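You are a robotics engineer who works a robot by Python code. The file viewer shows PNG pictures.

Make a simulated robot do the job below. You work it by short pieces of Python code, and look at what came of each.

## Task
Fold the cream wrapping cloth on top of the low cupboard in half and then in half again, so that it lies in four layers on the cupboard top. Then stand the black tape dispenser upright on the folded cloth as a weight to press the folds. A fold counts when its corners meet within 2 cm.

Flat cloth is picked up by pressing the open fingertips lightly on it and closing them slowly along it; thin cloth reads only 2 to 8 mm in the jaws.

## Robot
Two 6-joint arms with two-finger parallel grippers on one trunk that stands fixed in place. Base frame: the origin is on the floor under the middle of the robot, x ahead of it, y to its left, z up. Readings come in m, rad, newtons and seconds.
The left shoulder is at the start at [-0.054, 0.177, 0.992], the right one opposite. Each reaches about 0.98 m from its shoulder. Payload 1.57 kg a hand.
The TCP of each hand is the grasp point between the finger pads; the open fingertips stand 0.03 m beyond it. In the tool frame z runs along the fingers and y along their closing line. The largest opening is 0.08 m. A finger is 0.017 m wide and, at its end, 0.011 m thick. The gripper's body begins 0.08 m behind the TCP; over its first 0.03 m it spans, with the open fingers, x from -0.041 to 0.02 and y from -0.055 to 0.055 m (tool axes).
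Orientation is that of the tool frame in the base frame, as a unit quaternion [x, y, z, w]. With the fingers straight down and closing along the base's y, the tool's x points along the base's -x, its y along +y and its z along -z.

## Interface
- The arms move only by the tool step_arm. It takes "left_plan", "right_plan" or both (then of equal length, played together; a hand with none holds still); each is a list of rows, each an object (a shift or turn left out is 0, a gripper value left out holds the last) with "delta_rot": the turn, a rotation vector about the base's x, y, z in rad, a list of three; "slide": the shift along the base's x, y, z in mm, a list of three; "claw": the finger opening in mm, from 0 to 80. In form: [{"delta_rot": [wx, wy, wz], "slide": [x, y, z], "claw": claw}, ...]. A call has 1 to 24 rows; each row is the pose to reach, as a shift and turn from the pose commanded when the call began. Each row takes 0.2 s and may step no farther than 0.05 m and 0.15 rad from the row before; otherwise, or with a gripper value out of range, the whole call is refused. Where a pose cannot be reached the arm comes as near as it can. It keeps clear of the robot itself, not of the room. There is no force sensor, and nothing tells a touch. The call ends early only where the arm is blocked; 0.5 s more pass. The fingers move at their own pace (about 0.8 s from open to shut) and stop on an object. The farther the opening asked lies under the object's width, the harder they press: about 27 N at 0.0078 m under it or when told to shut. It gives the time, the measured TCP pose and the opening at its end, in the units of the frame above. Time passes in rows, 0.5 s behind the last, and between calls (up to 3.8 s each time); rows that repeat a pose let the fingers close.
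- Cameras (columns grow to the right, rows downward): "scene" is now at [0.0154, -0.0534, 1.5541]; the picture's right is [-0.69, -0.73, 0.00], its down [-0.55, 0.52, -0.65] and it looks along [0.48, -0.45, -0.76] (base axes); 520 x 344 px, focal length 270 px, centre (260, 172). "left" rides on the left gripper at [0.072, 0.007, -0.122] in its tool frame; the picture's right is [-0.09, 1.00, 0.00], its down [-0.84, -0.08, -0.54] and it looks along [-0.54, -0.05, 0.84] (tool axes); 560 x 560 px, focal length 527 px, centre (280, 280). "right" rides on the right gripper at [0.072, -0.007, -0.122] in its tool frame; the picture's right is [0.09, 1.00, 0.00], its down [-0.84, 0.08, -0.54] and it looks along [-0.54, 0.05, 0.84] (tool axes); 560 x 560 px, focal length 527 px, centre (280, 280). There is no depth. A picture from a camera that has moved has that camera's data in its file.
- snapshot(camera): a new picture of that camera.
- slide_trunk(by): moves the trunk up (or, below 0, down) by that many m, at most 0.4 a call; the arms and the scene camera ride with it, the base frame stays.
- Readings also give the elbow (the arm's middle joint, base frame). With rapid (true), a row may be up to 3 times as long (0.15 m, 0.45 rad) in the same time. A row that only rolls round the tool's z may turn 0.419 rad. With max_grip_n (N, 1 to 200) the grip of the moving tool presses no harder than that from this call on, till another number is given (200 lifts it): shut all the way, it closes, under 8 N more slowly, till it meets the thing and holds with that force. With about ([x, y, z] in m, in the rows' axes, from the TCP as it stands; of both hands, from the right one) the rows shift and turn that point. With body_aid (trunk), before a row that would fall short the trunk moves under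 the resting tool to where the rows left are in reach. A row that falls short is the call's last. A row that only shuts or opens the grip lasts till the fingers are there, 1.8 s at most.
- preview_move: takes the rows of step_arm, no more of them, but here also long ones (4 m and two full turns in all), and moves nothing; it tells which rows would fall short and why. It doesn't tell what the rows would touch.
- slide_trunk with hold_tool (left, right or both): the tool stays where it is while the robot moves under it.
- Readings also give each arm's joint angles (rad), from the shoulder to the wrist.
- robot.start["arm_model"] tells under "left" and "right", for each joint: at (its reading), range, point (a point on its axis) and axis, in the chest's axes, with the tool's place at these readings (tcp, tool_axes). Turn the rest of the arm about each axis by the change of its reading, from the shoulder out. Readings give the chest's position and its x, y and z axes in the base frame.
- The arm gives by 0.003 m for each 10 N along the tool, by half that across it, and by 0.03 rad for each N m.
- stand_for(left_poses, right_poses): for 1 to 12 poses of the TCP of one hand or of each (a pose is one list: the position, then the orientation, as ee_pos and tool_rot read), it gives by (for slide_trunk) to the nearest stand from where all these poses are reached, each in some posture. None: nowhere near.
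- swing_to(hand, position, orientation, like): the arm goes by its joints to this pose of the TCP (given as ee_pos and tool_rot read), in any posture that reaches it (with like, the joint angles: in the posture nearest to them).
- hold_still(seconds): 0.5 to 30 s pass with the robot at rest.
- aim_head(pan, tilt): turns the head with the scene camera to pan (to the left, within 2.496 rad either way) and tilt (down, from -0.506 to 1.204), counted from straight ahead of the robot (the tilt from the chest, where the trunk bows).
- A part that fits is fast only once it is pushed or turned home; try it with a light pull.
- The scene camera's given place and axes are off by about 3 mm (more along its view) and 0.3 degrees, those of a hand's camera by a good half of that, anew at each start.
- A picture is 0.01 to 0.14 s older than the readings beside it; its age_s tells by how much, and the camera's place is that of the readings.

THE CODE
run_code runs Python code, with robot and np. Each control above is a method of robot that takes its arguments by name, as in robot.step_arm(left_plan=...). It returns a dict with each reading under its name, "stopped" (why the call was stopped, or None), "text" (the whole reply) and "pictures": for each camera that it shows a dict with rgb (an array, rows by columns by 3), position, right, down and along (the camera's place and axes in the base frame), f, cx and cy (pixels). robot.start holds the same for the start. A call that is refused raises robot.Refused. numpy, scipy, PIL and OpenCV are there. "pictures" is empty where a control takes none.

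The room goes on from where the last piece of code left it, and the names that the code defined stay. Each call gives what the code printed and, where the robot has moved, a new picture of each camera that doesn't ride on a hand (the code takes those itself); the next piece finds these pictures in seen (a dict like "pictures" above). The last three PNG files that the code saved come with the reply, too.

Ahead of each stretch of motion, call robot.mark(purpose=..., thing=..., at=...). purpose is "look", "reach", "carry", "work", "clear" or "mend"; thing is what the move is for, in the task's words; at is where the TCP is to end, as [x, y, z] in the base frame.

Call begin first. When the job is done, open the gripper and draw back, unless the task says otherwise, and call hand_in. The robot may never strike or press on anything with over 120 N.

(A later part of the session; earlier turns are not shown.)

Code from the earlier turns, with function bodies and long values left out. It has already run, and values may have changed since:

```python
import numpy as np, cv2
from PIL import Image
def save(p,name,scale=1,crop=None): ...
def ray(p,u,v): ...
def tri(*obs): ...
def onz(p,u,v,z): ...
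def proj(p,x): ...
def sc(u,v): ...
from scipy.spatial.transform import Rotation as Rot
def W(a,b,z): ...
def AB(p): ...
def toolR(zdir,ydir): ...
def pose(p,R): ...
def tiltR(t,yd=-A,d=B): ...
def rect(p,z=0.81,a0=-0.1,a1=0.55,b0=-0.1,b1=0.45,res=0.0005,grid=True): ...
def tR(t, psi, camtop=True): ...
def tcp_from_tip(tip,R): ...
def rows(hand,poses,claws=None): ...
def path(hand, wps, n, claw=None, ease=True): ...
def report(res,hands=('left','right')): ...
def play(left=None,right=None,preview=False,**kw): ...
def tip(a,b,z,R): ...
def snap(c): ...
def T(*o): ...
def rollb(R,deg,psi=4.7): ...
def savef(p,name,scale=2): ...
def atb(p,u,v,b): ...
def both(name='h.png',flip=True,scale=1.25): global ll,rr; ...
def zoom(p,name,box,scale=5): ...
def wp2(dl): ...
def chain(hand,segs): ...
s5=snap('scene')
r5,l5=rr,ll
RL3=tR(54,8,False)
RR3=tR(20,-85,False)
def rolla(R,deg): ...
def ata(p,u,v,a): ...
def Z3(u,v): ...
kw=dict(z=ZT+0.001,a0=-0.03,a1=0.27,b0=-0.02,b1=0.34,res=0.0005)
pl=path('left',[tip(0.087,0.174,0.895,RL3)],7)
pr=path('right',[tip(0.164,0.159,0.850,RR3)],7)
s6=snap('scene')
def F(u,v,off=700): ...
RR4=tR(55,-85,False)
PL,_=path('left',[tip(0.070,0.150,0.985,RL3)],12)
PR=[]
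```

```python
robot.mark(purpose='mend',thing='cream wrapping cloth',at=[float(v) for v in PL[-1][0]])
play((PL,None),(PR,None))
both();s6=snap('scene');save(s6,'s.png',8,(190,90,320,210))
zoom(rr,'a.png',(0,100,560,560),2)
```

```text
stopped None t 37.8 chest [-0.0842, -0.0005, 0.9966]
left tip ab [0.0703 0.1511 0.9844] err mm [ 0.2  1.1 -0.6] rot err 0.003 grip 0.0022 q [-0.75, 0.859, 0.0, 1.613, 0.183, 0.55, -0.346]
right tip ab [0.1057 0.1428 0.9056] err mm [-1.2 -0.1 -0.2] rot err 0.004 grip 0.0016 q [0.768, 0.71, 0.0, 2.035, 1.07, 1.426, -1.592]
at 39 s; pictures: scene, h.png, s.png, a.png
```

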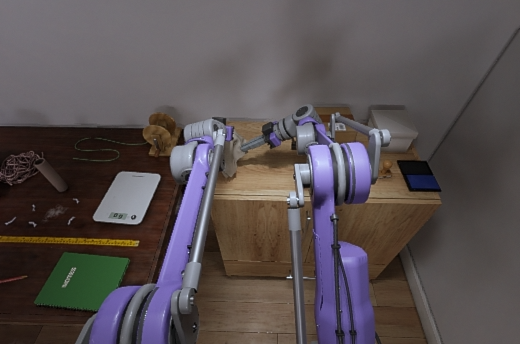

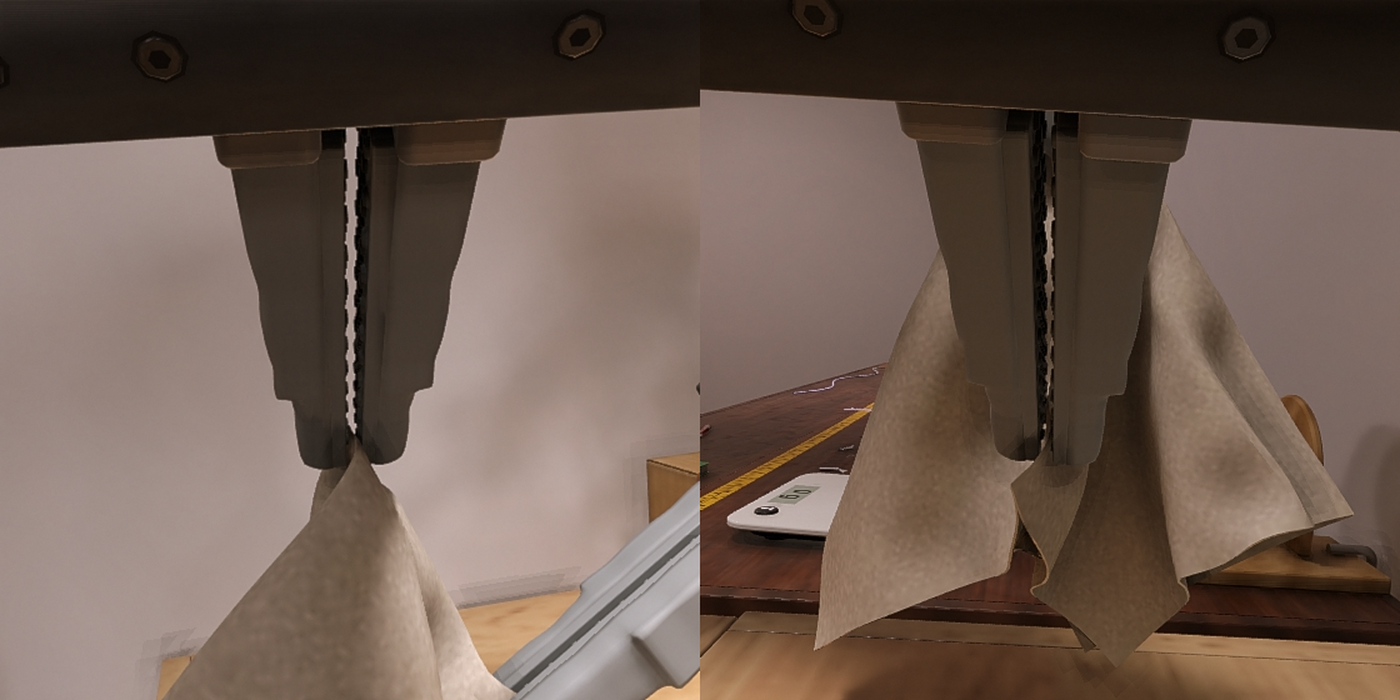

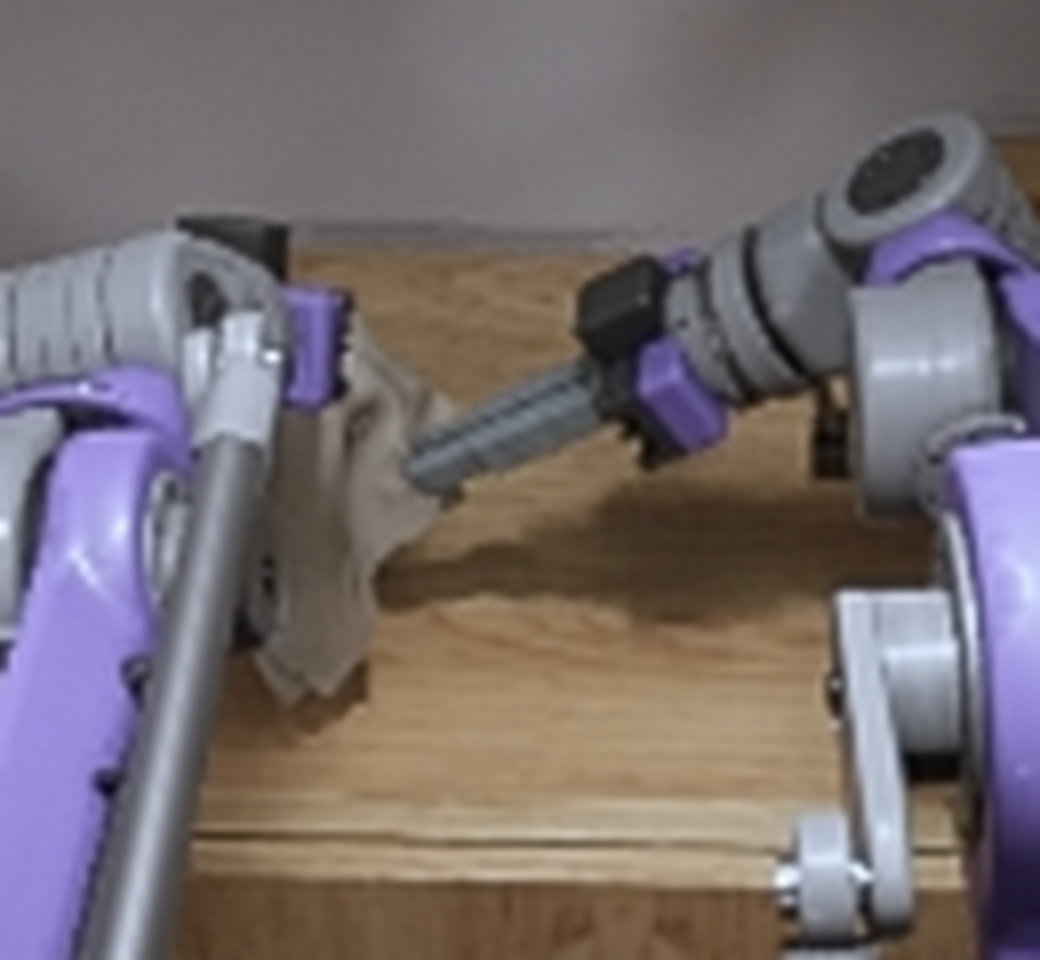

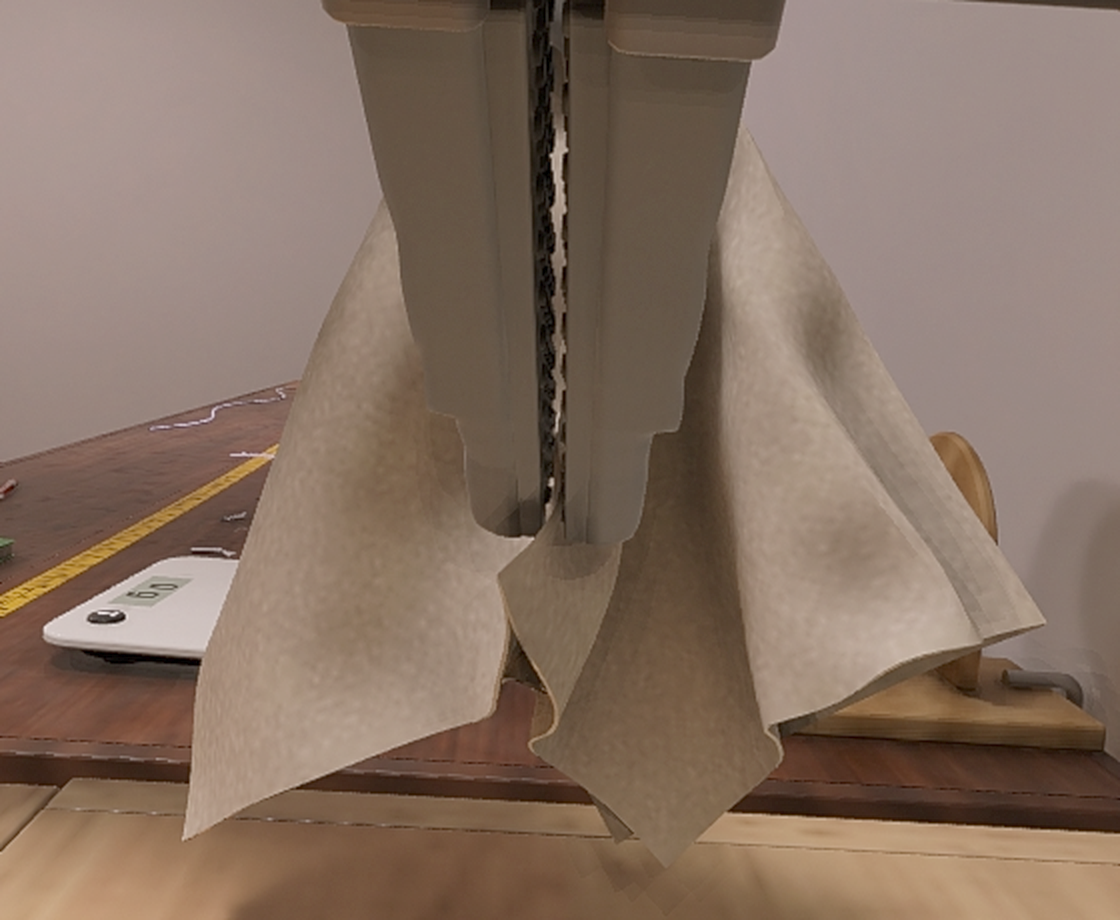

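```python
def Z2(u,v): return 559.5-u/2,559.5-(100+v/2)
Lt=np.array([0.0703,0.1511,0.9844])
for nm,(u,v) in dict(inner=(525,682),topapex=(498,574),nearfoot=(493,715),farfoot=(552,735),nearc=(185,840),farc=(668,868),farc2=(620,840),farcr=(1045,625),farcr2=(980,643)).items():
    o=[ata(rr,*Z2(u,v),a) for a in(0.04,0.06,0.08,0.10,0.12)]
    print(nm,[(tuple(x.round(3)),round(float(np.linalg.norm(x-Lt)),3)) for x in o])
zoom(rr,'a.png',(210,340,340,500),8)
```

```text
inner [((np.float64(0.04), np.float64(0.141), np.float64(0.852)), 0.136), ((np.float64(0.06), np.float64(0.14), np.float64(0.859)), 0.126), ((np.float64(0.08), np.float64(0.14), np.float64(0.866)), 0.119), ((np.float64(0.1), np.float64(0.139), np.float64(0.873)), 0.116), ((np.float64(0.12), np.float64(0.139), np.float64(0.88)), 0.116)]
topapex [((np.float64(0.04), np.float64(0.133), np.float64(0.876)), 0.114), ((np.float64(0.06), np.float64(0.133), np.float64(0.881)), 0.105), ((np.float64(0.08), np.float64(0.133), np.float64(0.886)), 0.101), ((np.float64(0.1), np.float64(0.134), np.float64(0.891)), 0.1), ((np.float64(0.12), np.float64(0.134), np.float64(0.896)), 0.103)]
nearfoot [((np.float64(0.04), np.float64(0.134), np.float64(0.845)), 0.144), ((np.float64(0.06), np.float64(0.134), np.float64(0.852)), 0.134), ((np.float64(0.08), np.float64(0.134), np.float64(0.86)), 0.126), ((np.float64(0.1), np.float64(0.134), np.float64(0.868)), 0.122), ((np.float64(0.12), np.float64(0.134), np.float64(0.875)), 0.121)]
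farfoot [((np.float64(0.04), np.float64(0.148), np.float64(0.841)), 0.147), ((np.float64(0.06), np.float64(0.146), np.float64(0.849)), 0.136), ((np.float64(0.08), np.float64(0.145), np.float64(0.857)), 0.128), ((np.float64(0.1), np.float64(0.144), np.float64(0.865)), 0.123), ((np.float64(0.12), np.float64(0.143), np.float64(0.873)), 0.123)]
nearc [((np.float64(0.04), np.float64(0.068), np.float64(0.813)), 0.193), ((np.float64(0.06), np.float64(0.074), np.float64(0.823)), 0.179), ((np.float64(0.08), np.float64(0.08), np.float64(0.833)), 0.167), ((np.float64(0.1), np.float64(0.086), np.float64(0.844)), 0.158), ((np.float64(0.12), np.float64(0.092), np.float64(0.854)), 0.152)]
farc [((np.float64(0.04), np.float64(0.176), np.float64(0.812)), 0.176), ((np.float64(0.06), np.float64(0.172), np.float64(0.823)), 0.163), ((np.float64(0.08), np.float64(0.169), np.float64(0.833)), 0.153), ((np.float64(0.1), np.float64(0.165), np.float64(0.844)), 0.145), ((np.float64(0.12), np.float64(0.162), np.float64(0.854)), 0.14)]
farc2 [((np.float64(0.04), np.float64(0.164), np.float64(0.818)), 0.17), ((np.float64(0.06), np.float64(0.162), np.float64(0.828)), 0.157), ((np.float64(0.08), np.float64(0.159), np.float64(0.838)), 0.147), ((np.float64(0.1), np.float64(0.157), np.float64(0.848)), 0.14), ((np.float64(0.12), np.float64(0.154), np.float64(0.858)), 0.136)]
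farcr [((np.float64(0.04), np.float64(0.256), np.float64(0.873)), 0.156), ((np.float64(0.06), np.float64(0.246), np.float64(0.878)), 0.143), ((np.float64(0.08), np.float64(0.235), np.float64(0.883)), 0.132), ((np.float64(0.1), np.float64(0.225), np.float64(0.888)), 0.125), ((np.float64(0.12), np.float64(0.214), np.float64(0.893)), 0.121)]
farcr2 [((np.float64(0.04), np.float64(0.242), np.float64(0.868)), 0.151), ((np.float64(0.06), np.float64(0.233), np.float64(0.873)), 0.138), ((np.float64(0.08), np.float64(0.223), np.float64(0.879)), 0.128), ((np.float64(0.1), np.float64(0.214), np.float64(0.884)), 0.122), ((np.float64(0.12), np.float64(0.205), np.float64(0.89)), 0.119)]
at 39 s; pictures: a.png
```

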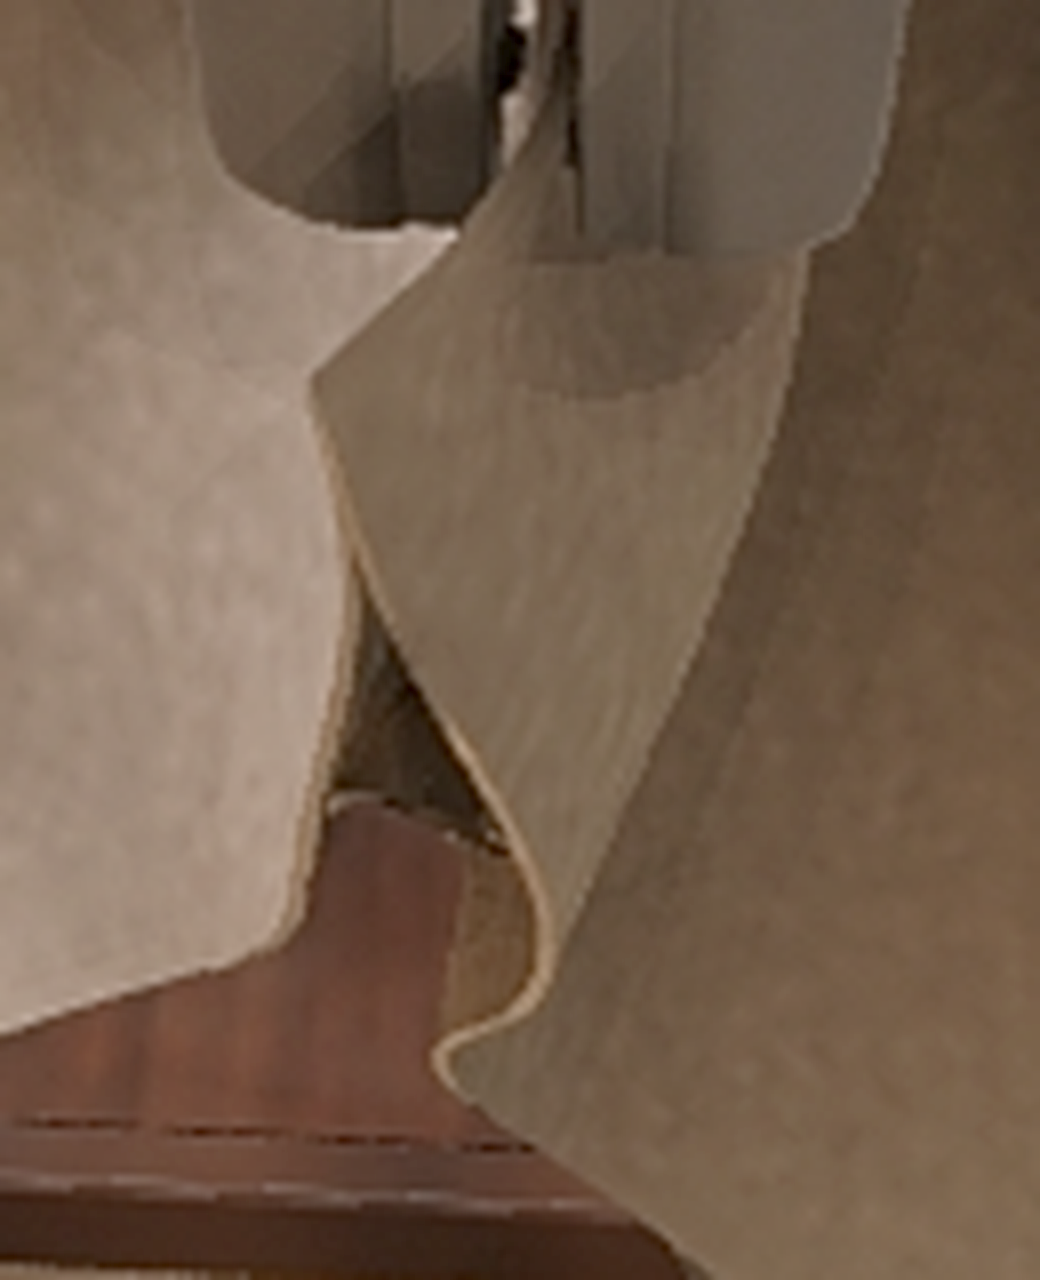

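```python
pr=path('right',[tip(0.112,0.143,0.896,RR4)],6,claw=48)
robot.mark(purpose='mend',thing='cream wrapping cloth',at=[float(v) for v in pr[0][-1][0]])
play(None,pr)
both();s6=snap('scene');save(s6,'s.png',8,(190,90,320,210))
zoom(rr,'a.png',(0,100,560,560),2)
```

```text
stopped None t 40.3 chest [-0.0843, -0.0004, 0.9966]
left tip ab [0.0697 0.1501 0.9838] err mm [-0.3  0.1 -1.1] rot err 0.002 grip 0.0022 q [-0.75, 0.855, 0.0, 1.618, 0.183, 0.548, -0.346]
right tip ab [0.1103 0.1425 0.8951] err mm [-1.7 -0.5 -1. ] rot err 0.004 grip 0.0478 q [0.773, 0.726, 0.0, 2.058, 1.07, 1.431, -1.595]
at 41 s; pictures: scene, h.png, s.png, a.png
```

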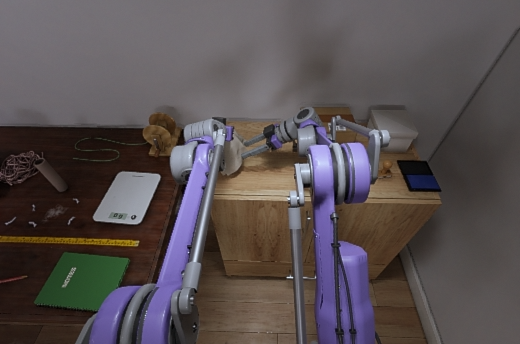

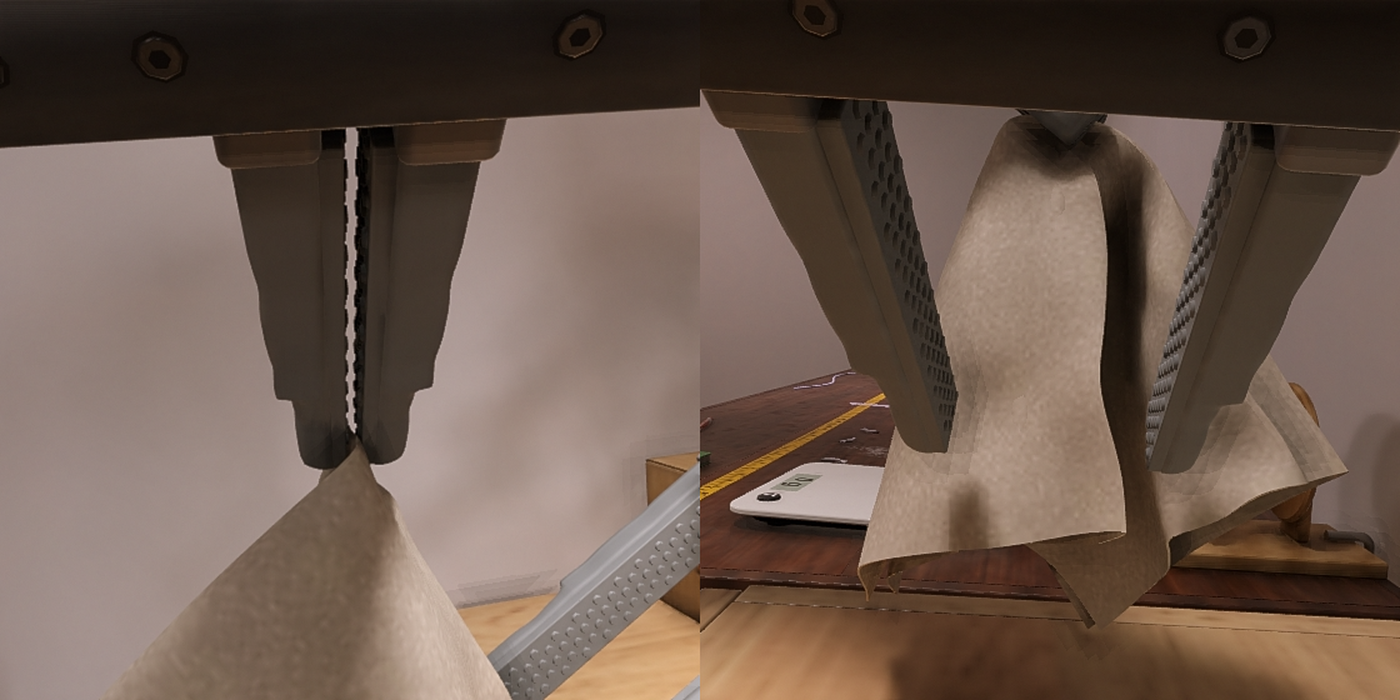

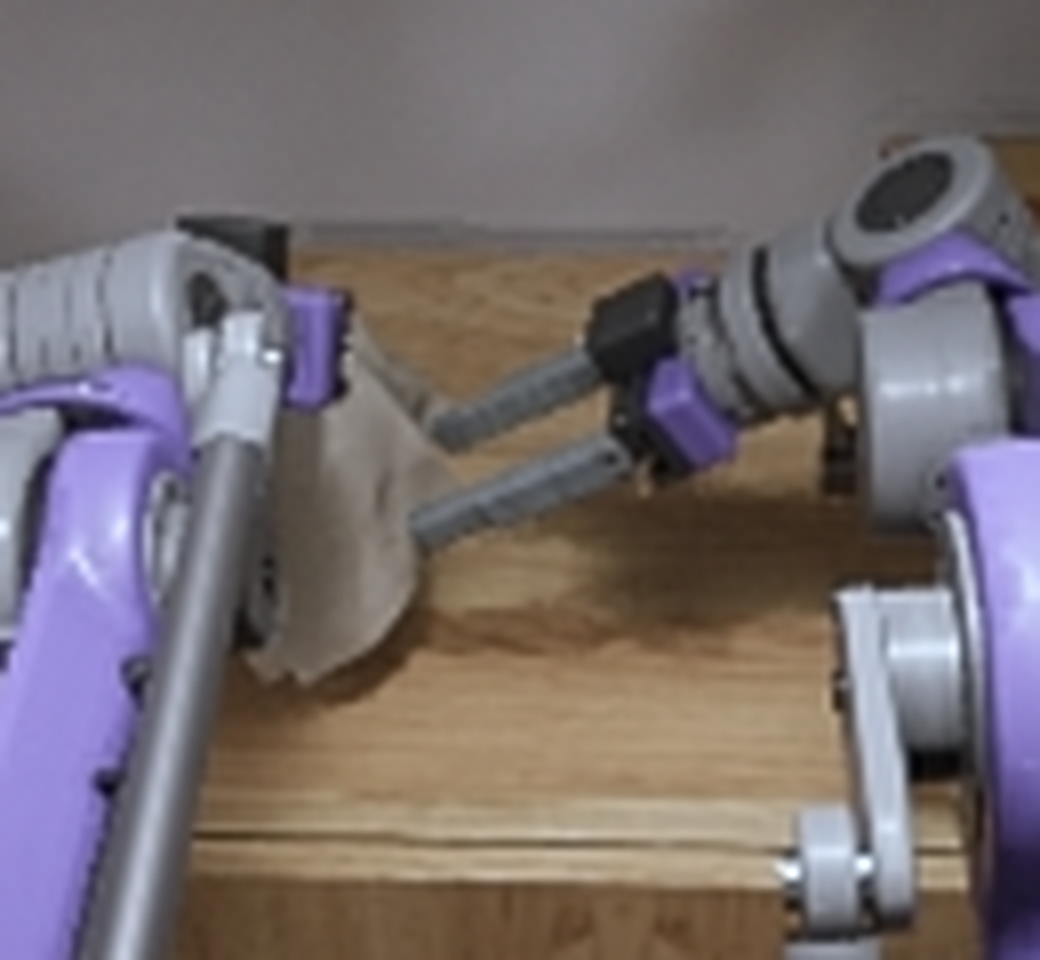

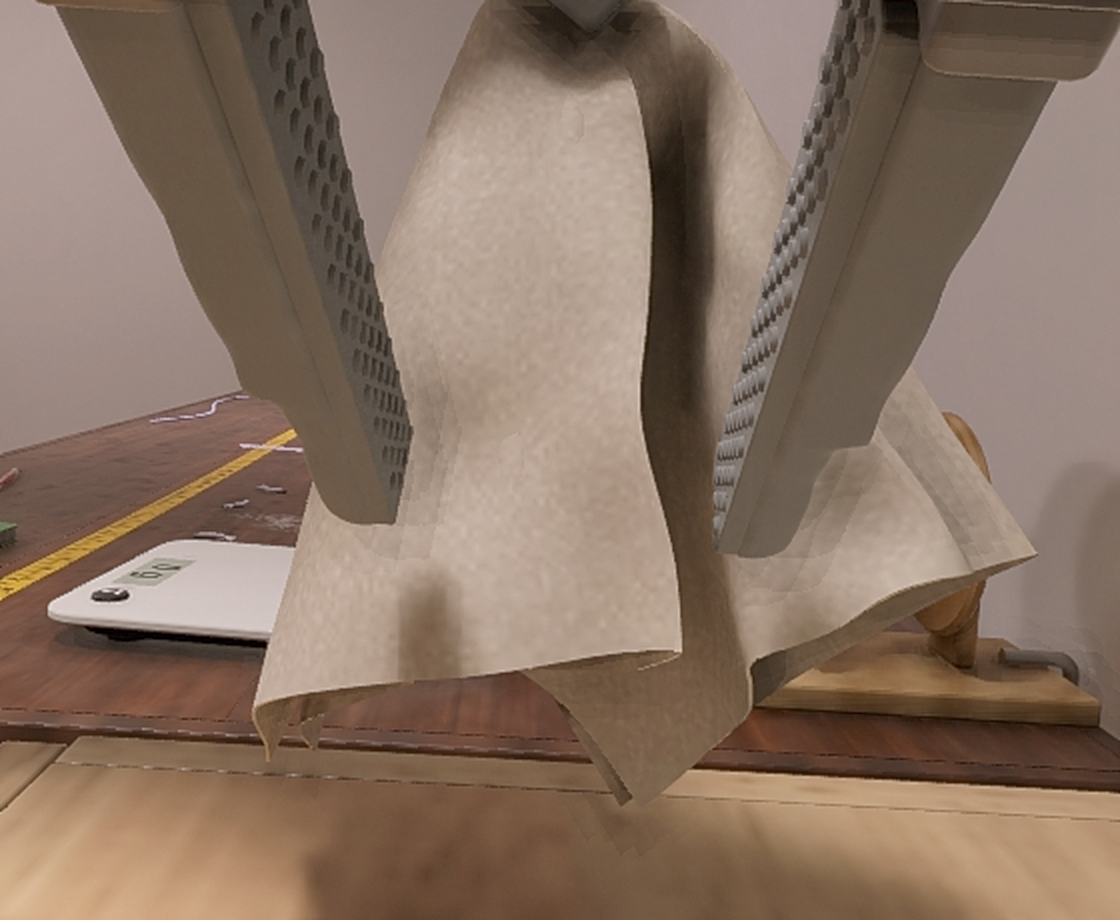

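```python
from scipy.optimize import least_squares
# refine the scene camera's aim with points measured by the hand cameras
kn=[((195+166/8,105+520/8),W(0.000,0.130,0.802)),((195+268/8,105+160/8),W(0.022,0.391,0.802)),((195+98/8,105+715/8),W(-0.0107,0.0218,0.801)),((195+215/8,105+130/8),W(-0.0137,0.417,0.801)),
    ((160+490/5,60+668/5),W(0.1665,0.0255,0.803)),((160+530/5,60+411/5),W(0.1875,0.288,0.803)),((160+315/5,60+636/5),W(0.041,0.042,0.804))]
def adj(p,x):
    R=Rot.from_rotvec(x[:3]);q=dict(p)
    for k in('right','down','along'): q[k]=R.apply(p[k])
    q['position']=p['position']+x[3:];return q
sol=least_squares(lambda x:np.r_[np.concatenate([proj(adj(s5,x),P)-uv for uv,P in kn]),x[:3]/0.006*0.3,x[3:]/0.004*0.3],np.zeros(6))
print(sol.x.round(4),sol.fun[:14].round(2));SADJ=sol.x
sa=adj(s6,SADJ)
def Z2(u,v): return 560-u/2,560-(100+v/2)
def S8(u,v): return 190+u/8,90+v/8
print('near corner',T((rr,*Z2(268,760)),(sa,*S8(305,685))))
print('near corner2',T((rr,*Z2(313,750)),(sa,*S8(270,683))))
print('crest',T((rr,*Z2(680,652)),(sa,*S8(460,487))))
Lt=np.array([0.070,0.148,0.980])
im=np.array(Image.fromarray(s6['rgb']).crop((215,125,265,185)).resize((1000,1200),Image.LANCZOS)).astype(float)
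im=np.ascontiguousarray((255*(im/255)**0.7).astype(np.uint8))
for (u,v),c in (((255,705),(255,0,0)),((400,680),(0,255,0)),((540,665),(0,0,255)),((680,652),(255,255,0)),((268,760),(255,0,255))):
    for a in np.arange(0.05,0.14,0.01):
        x=ata(rr,*Z2(u,v),a);q=(proj(sa,W(*x))-[215,125])*20;cv2.circle(im,(int(q[0]),int(q[1])),4,c,-1)
        if abs(a-0.10)<1e-6: cv2.circle(im,(int(q[0]),int(q[1])),9,c,1)
Image.fromarray(im).save('b.png')
zoom(rr,'a.png',(110,380,420,520),5)
```

```text
[ 0.0026 -0.0049  0.002   0.0006  0.0022  0.0041] [-0.72 -0.17  0.39  0.14  0.15 -1.11 -0.31  0.14  0.35 -0.09  0.23 -0.27
 -0.15  1.34]
near corner (array([0.0556, 0.0865, 0.8248]), [0.0019, 0.0019])
near corner2 (array([0.0384, 0.0923, 0.8197]), [0.0025, 0.0025])
crest (array([0.1223, 0.1615, 0.8749]), [0.0004, 0.0004])
at 41 s; pictures: b.png, a.png
```

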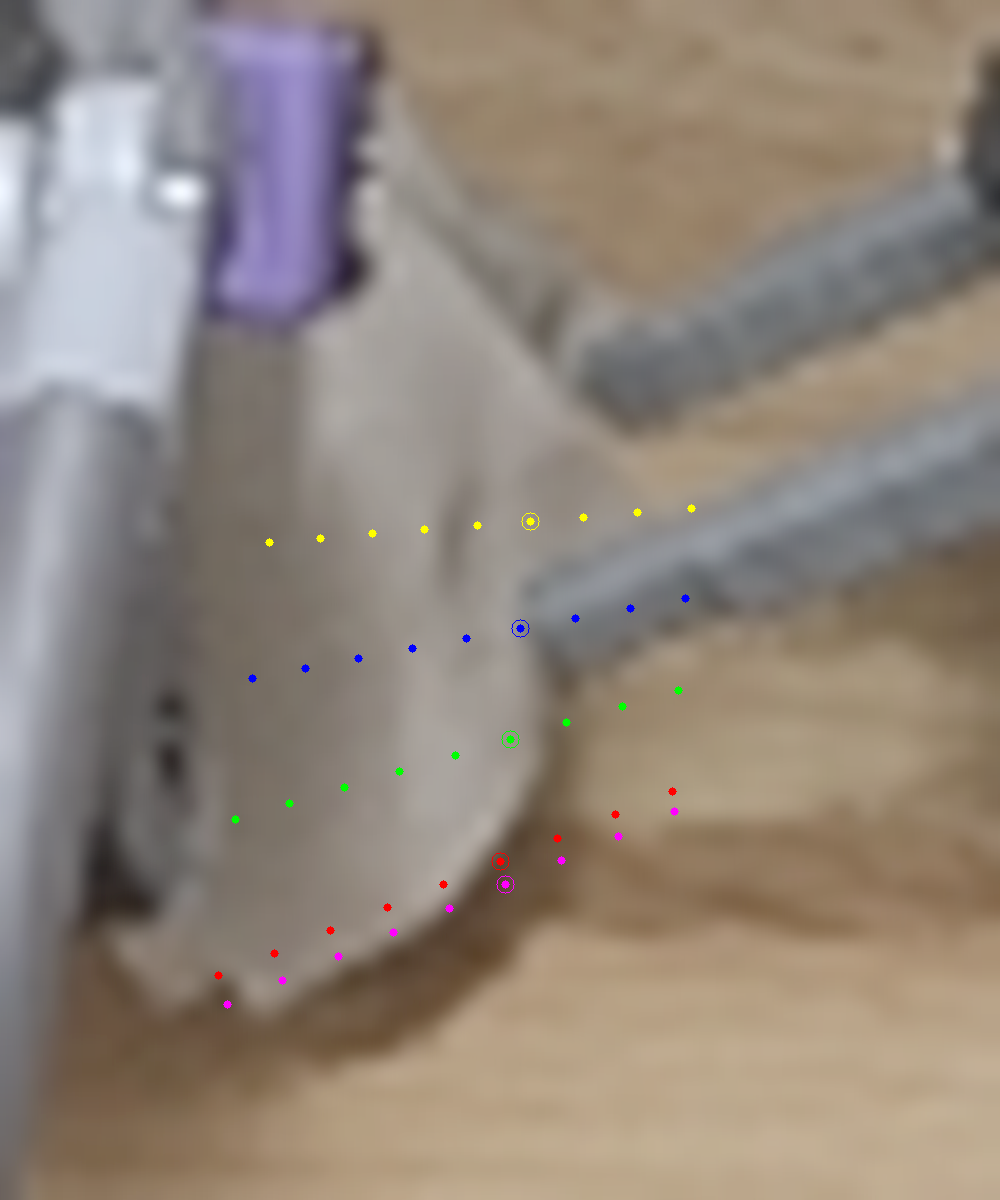

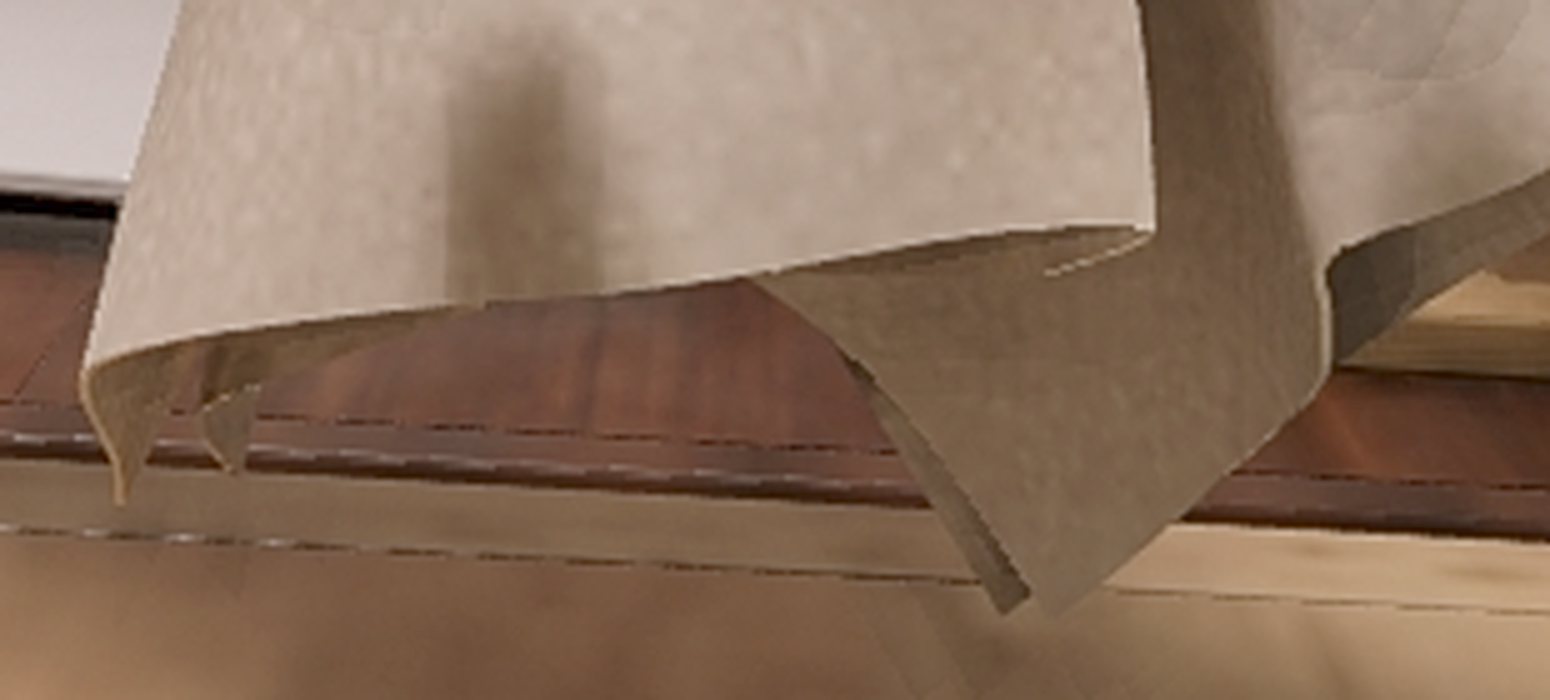

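```python
RL5=tR(54,20,False);RR5=tR(55,-118,False)
pl=chain('left',[([tip(0.070,0.149,0.985,RL3)],2,None),([tip(0.075,0.085,0.985,RL5)],12,None)])
pr=chain('right',[([tip(0.138,0.146,0.905,RR4),tip(0.142,0.096,0.905,RR5)],14,36)])
pl=(pl[0],None)
play(pl,pr,preview=True)
robot.mark(purpose='mend',thing='cream wrapping cloth',at=[float(v) for v in pr[0][-1][0]])
play(pl,pr)
both();s6=snap('scene');save(s6,'s.png',8,(190,100,320,220))
zoom(rr,'a.png',(0,100,560,560),2)
```

```text
every row is in reach
stopped None t 44.4 chest [-0.0844, -0.0004, 0.9965]
left tip ab [0.0741 0.0865 0.9841] err mm [-0.7  1.4 -0.9] rot err 0.006 grip 0.0022 q [-0.691, 0.668, 0.0, 1.763, 0.51, 0.656, -0.768]
right tip ab [0.1424 0.0946 0.905 ] err mm [ 0.4 -1.4 -0. ] rot err 0.006 grip 0.0362 q [0.789, 0.901, 0.0, 1.857, 0.976, 1.901, -1.953]
at 45 s; pictures: scene, h.png, s.png, a.png
```

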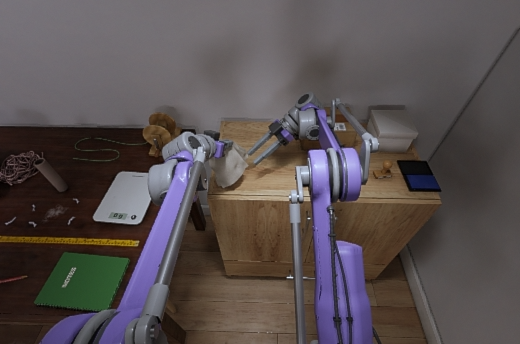

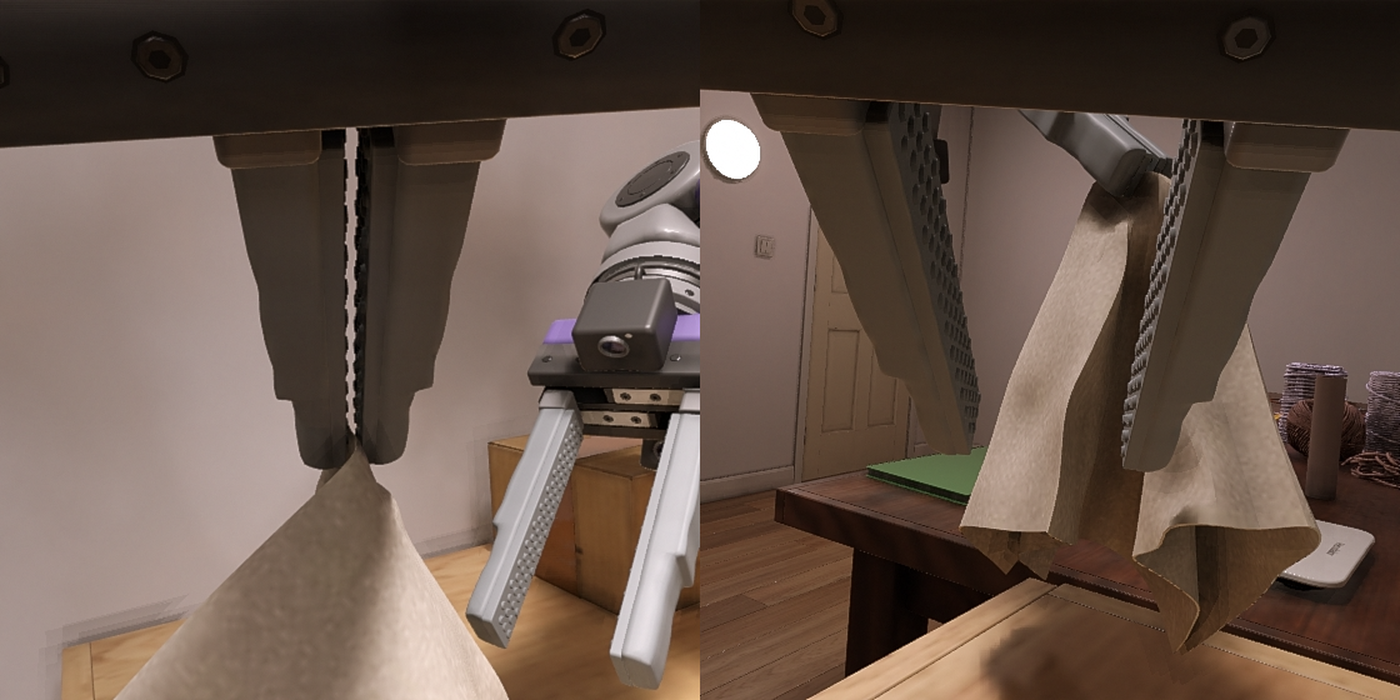

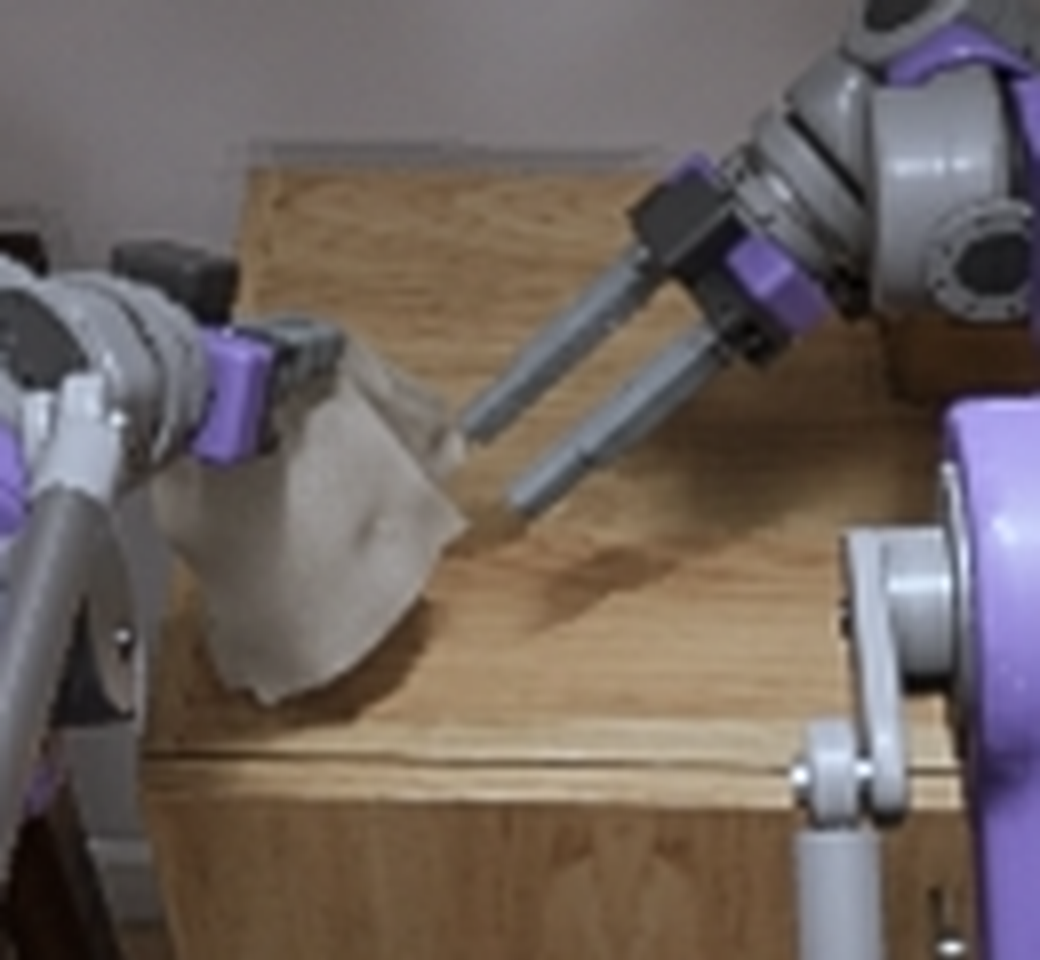

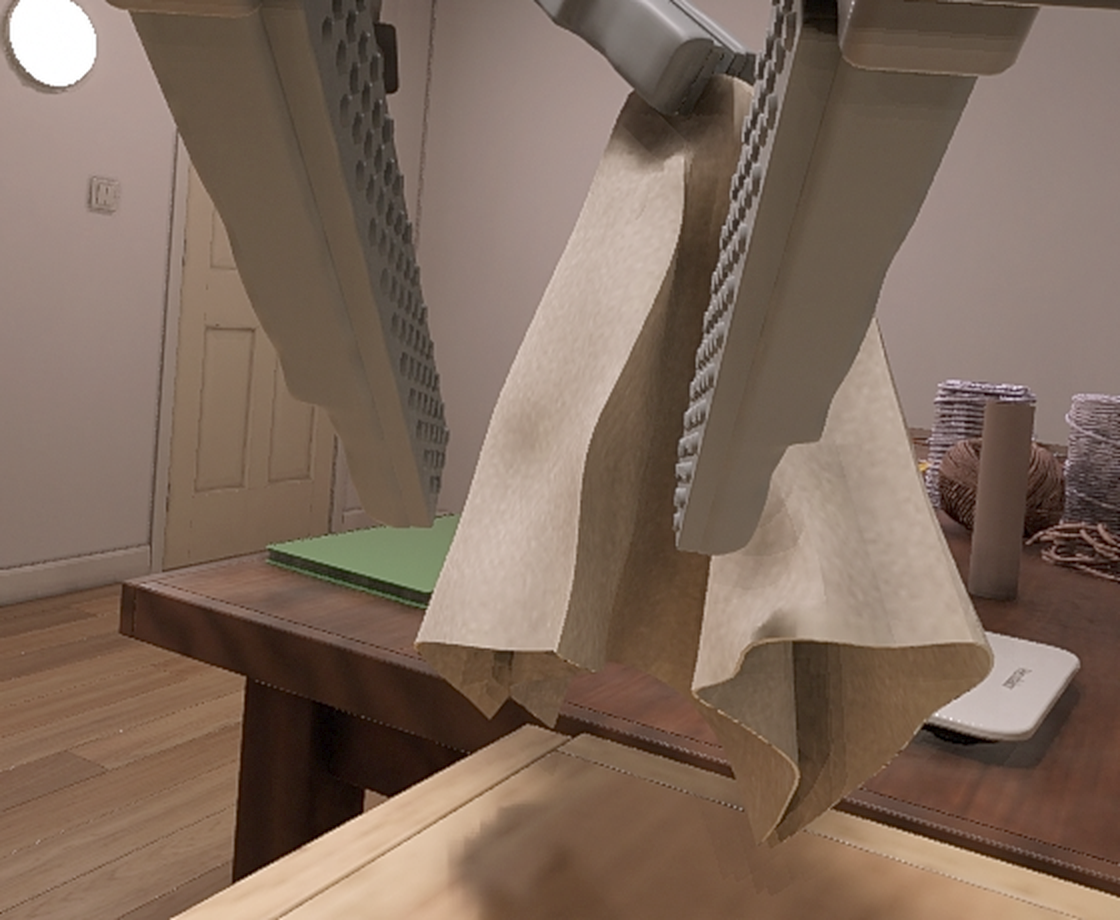

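```python
sa=adj(s6,SADJ)
def S8(u,v): return 190+u/8,100+v/8
print('crest',T((rr,*Z2(557,652)),(sa,*S8(468,524))))
print('near corner',T((rr,*Z2(490,718)),(sa,*S8(268,704))),T((rr,*Z2(552,727)),(sa,*S8(232,688))))
print('cam',AB(rr['position']).round(3))
zoom(rr,'a.png',(195,380,375,480),8)
im=np.array(Image.fromarray(s6['rgb']).crop((205,135,265,195)).resize((1200,1200),Image.LANCZOS)).astype(float)
im=np.ascontiguousarray((255*(im/255)**0.7).astype(np.uint8))
for (u,v),c in (((417,645),(255,0,0)),((490,647),(0,255,0)),((600,668),(0,0,255)),((557,652),(255,255,0)),((578,545),(255,0,255)),((590,450),(0,255,255))):
    for a in np.arange(0.05,0.15,0.01):
        x=ata(rr,*Z2(u,v),a);q=(proj(sa,W(*x))-[205,135])*20;cv2.circle(im,(int(q[0]),int(q[1])),4,c,-1)
        if abs(a-0.10)<1e-6: cv2.circle(im,(int(q[0]),int(q[1])),9,c,1)
    print((u,v),[ata(rr,*Z2(u,v),a) for a in(0.10,0.12)])
Image.fromarray(im).save('b.png')
```

```text
crest (array([0.1302, 0.0905, 0.8756]), [0.001, 0.001])
near corner (array([0.0483, 0.0268, 0.8253]), [0.0015, 0.0015]) (array([0.0314, 0.0373, 0.8211]), [0.0023, 0.0023])
cam [0.283 0.179 0.932]
(417, 645) [array([0.1   , 0.0386, 0.8587]), array([0.12  , 0.0539, 0.8668])]
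(490, 647) [array([0.1   , 0.0578, 0.8627]), array([0.12  , 0.0711, 0.8703])]
(600, 668) [array([0.1   , 0.0842, 0.8646]), array([0.12  , 0.0946, 0.872 ])]
(557, 652) [array([0.1   , 0.0742, 0.8654]), array([0.12  , 0.0856, 0.8727])]
(578, 545) [array([0.1   , 0.0771, 0.8879]), array([0.12  , 0.0882, 0.8927])]
(590, 450) [array([0.1   , 0.0781, 0.9072]), array([0.12  , 0.0891, 0.91  ])]
at 45 s; pictures: a.png, b.png
```

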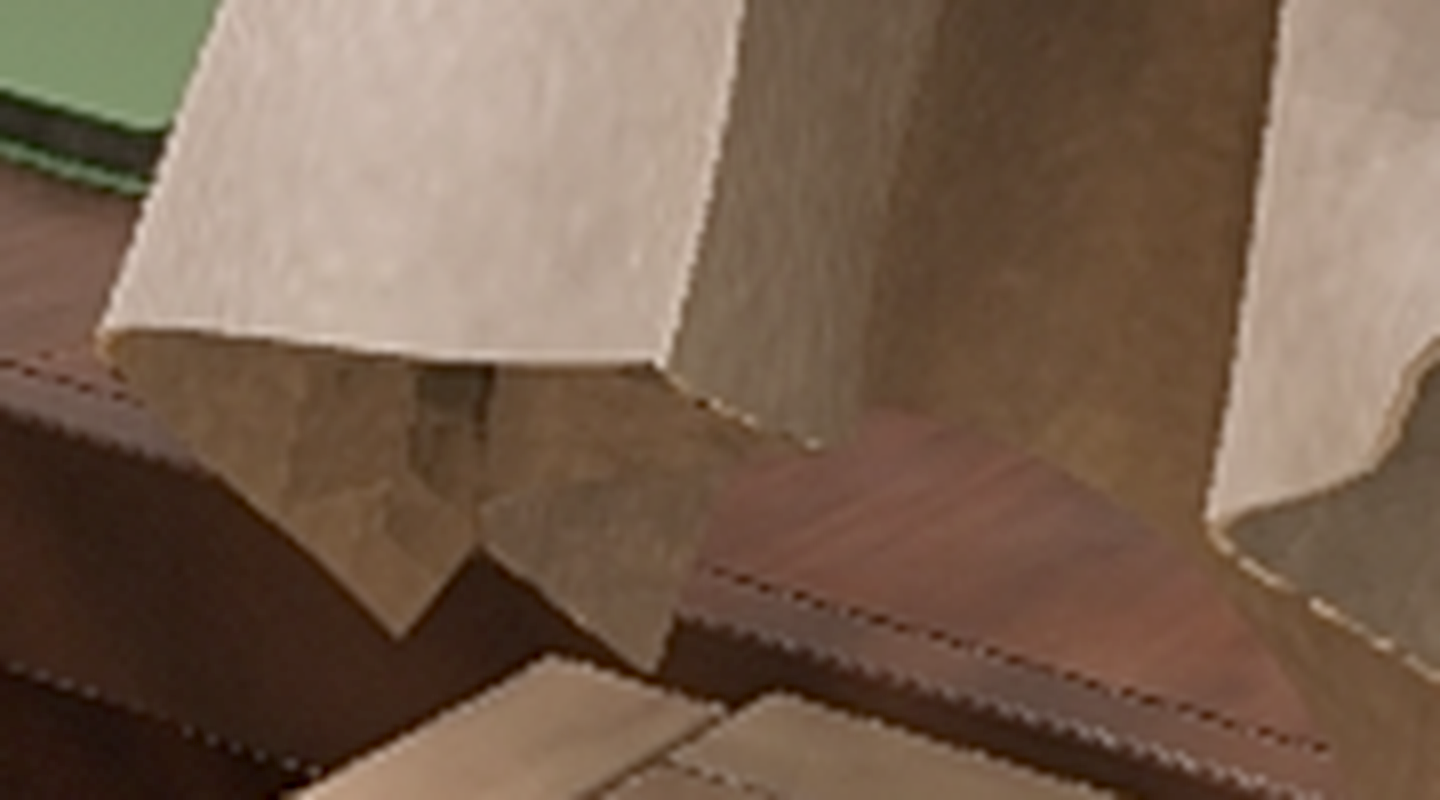

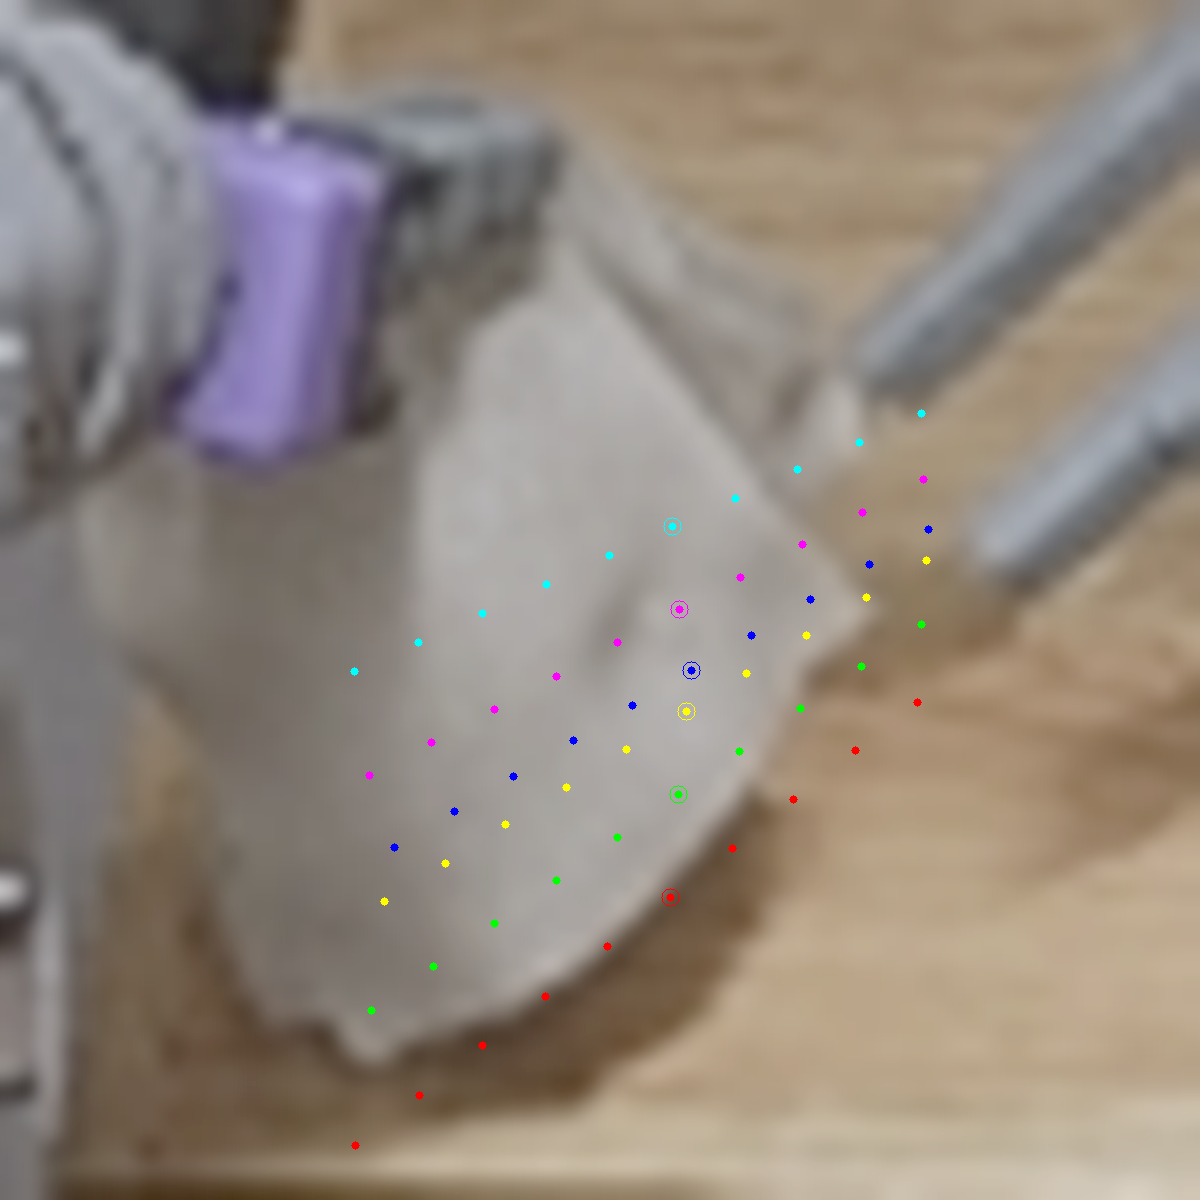

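```python
g=(0.1025,0.0785,0.886)
pr=chain('right',[([tip(0.122,0.089,0.900,RR5),tip(*g,RR5)],7,28)])
robot.mark(purpose='mend',thing='cream wrapping cloth',at=[float(v) for v in pr[0][-1][0]])
pr=(pr[0],[28.]*7)
play(None,pr)
both();s6=snap('scene');save(s6,'s.png',8,(190,100,320,220))
zoom(rr,'a.png',(0,100,560,560),2)
```

```text
stopped None t 46.9 chest [-0.0843, -0.0004, 0.9965]
left tip ab [0.0742 0.0865 0.984 ] err mm [-0.6  1.5 -1. ] rot err 0.006 grip 0.0022 q [-0.691, 0.668, 0.0, 1.763, 0.508, 0.656, -0.768]
right tip ab [0.1024 0.0777 0.8858] err mm [-0.  -0.9 -0.3] rot err 0.006 grip 0.0284 q [0.726, 0.873, 0.0, 1.939, 0.988, 1.847, -1.915]
at 47 s; pictures: scene, h.png, s.png, a.png
```

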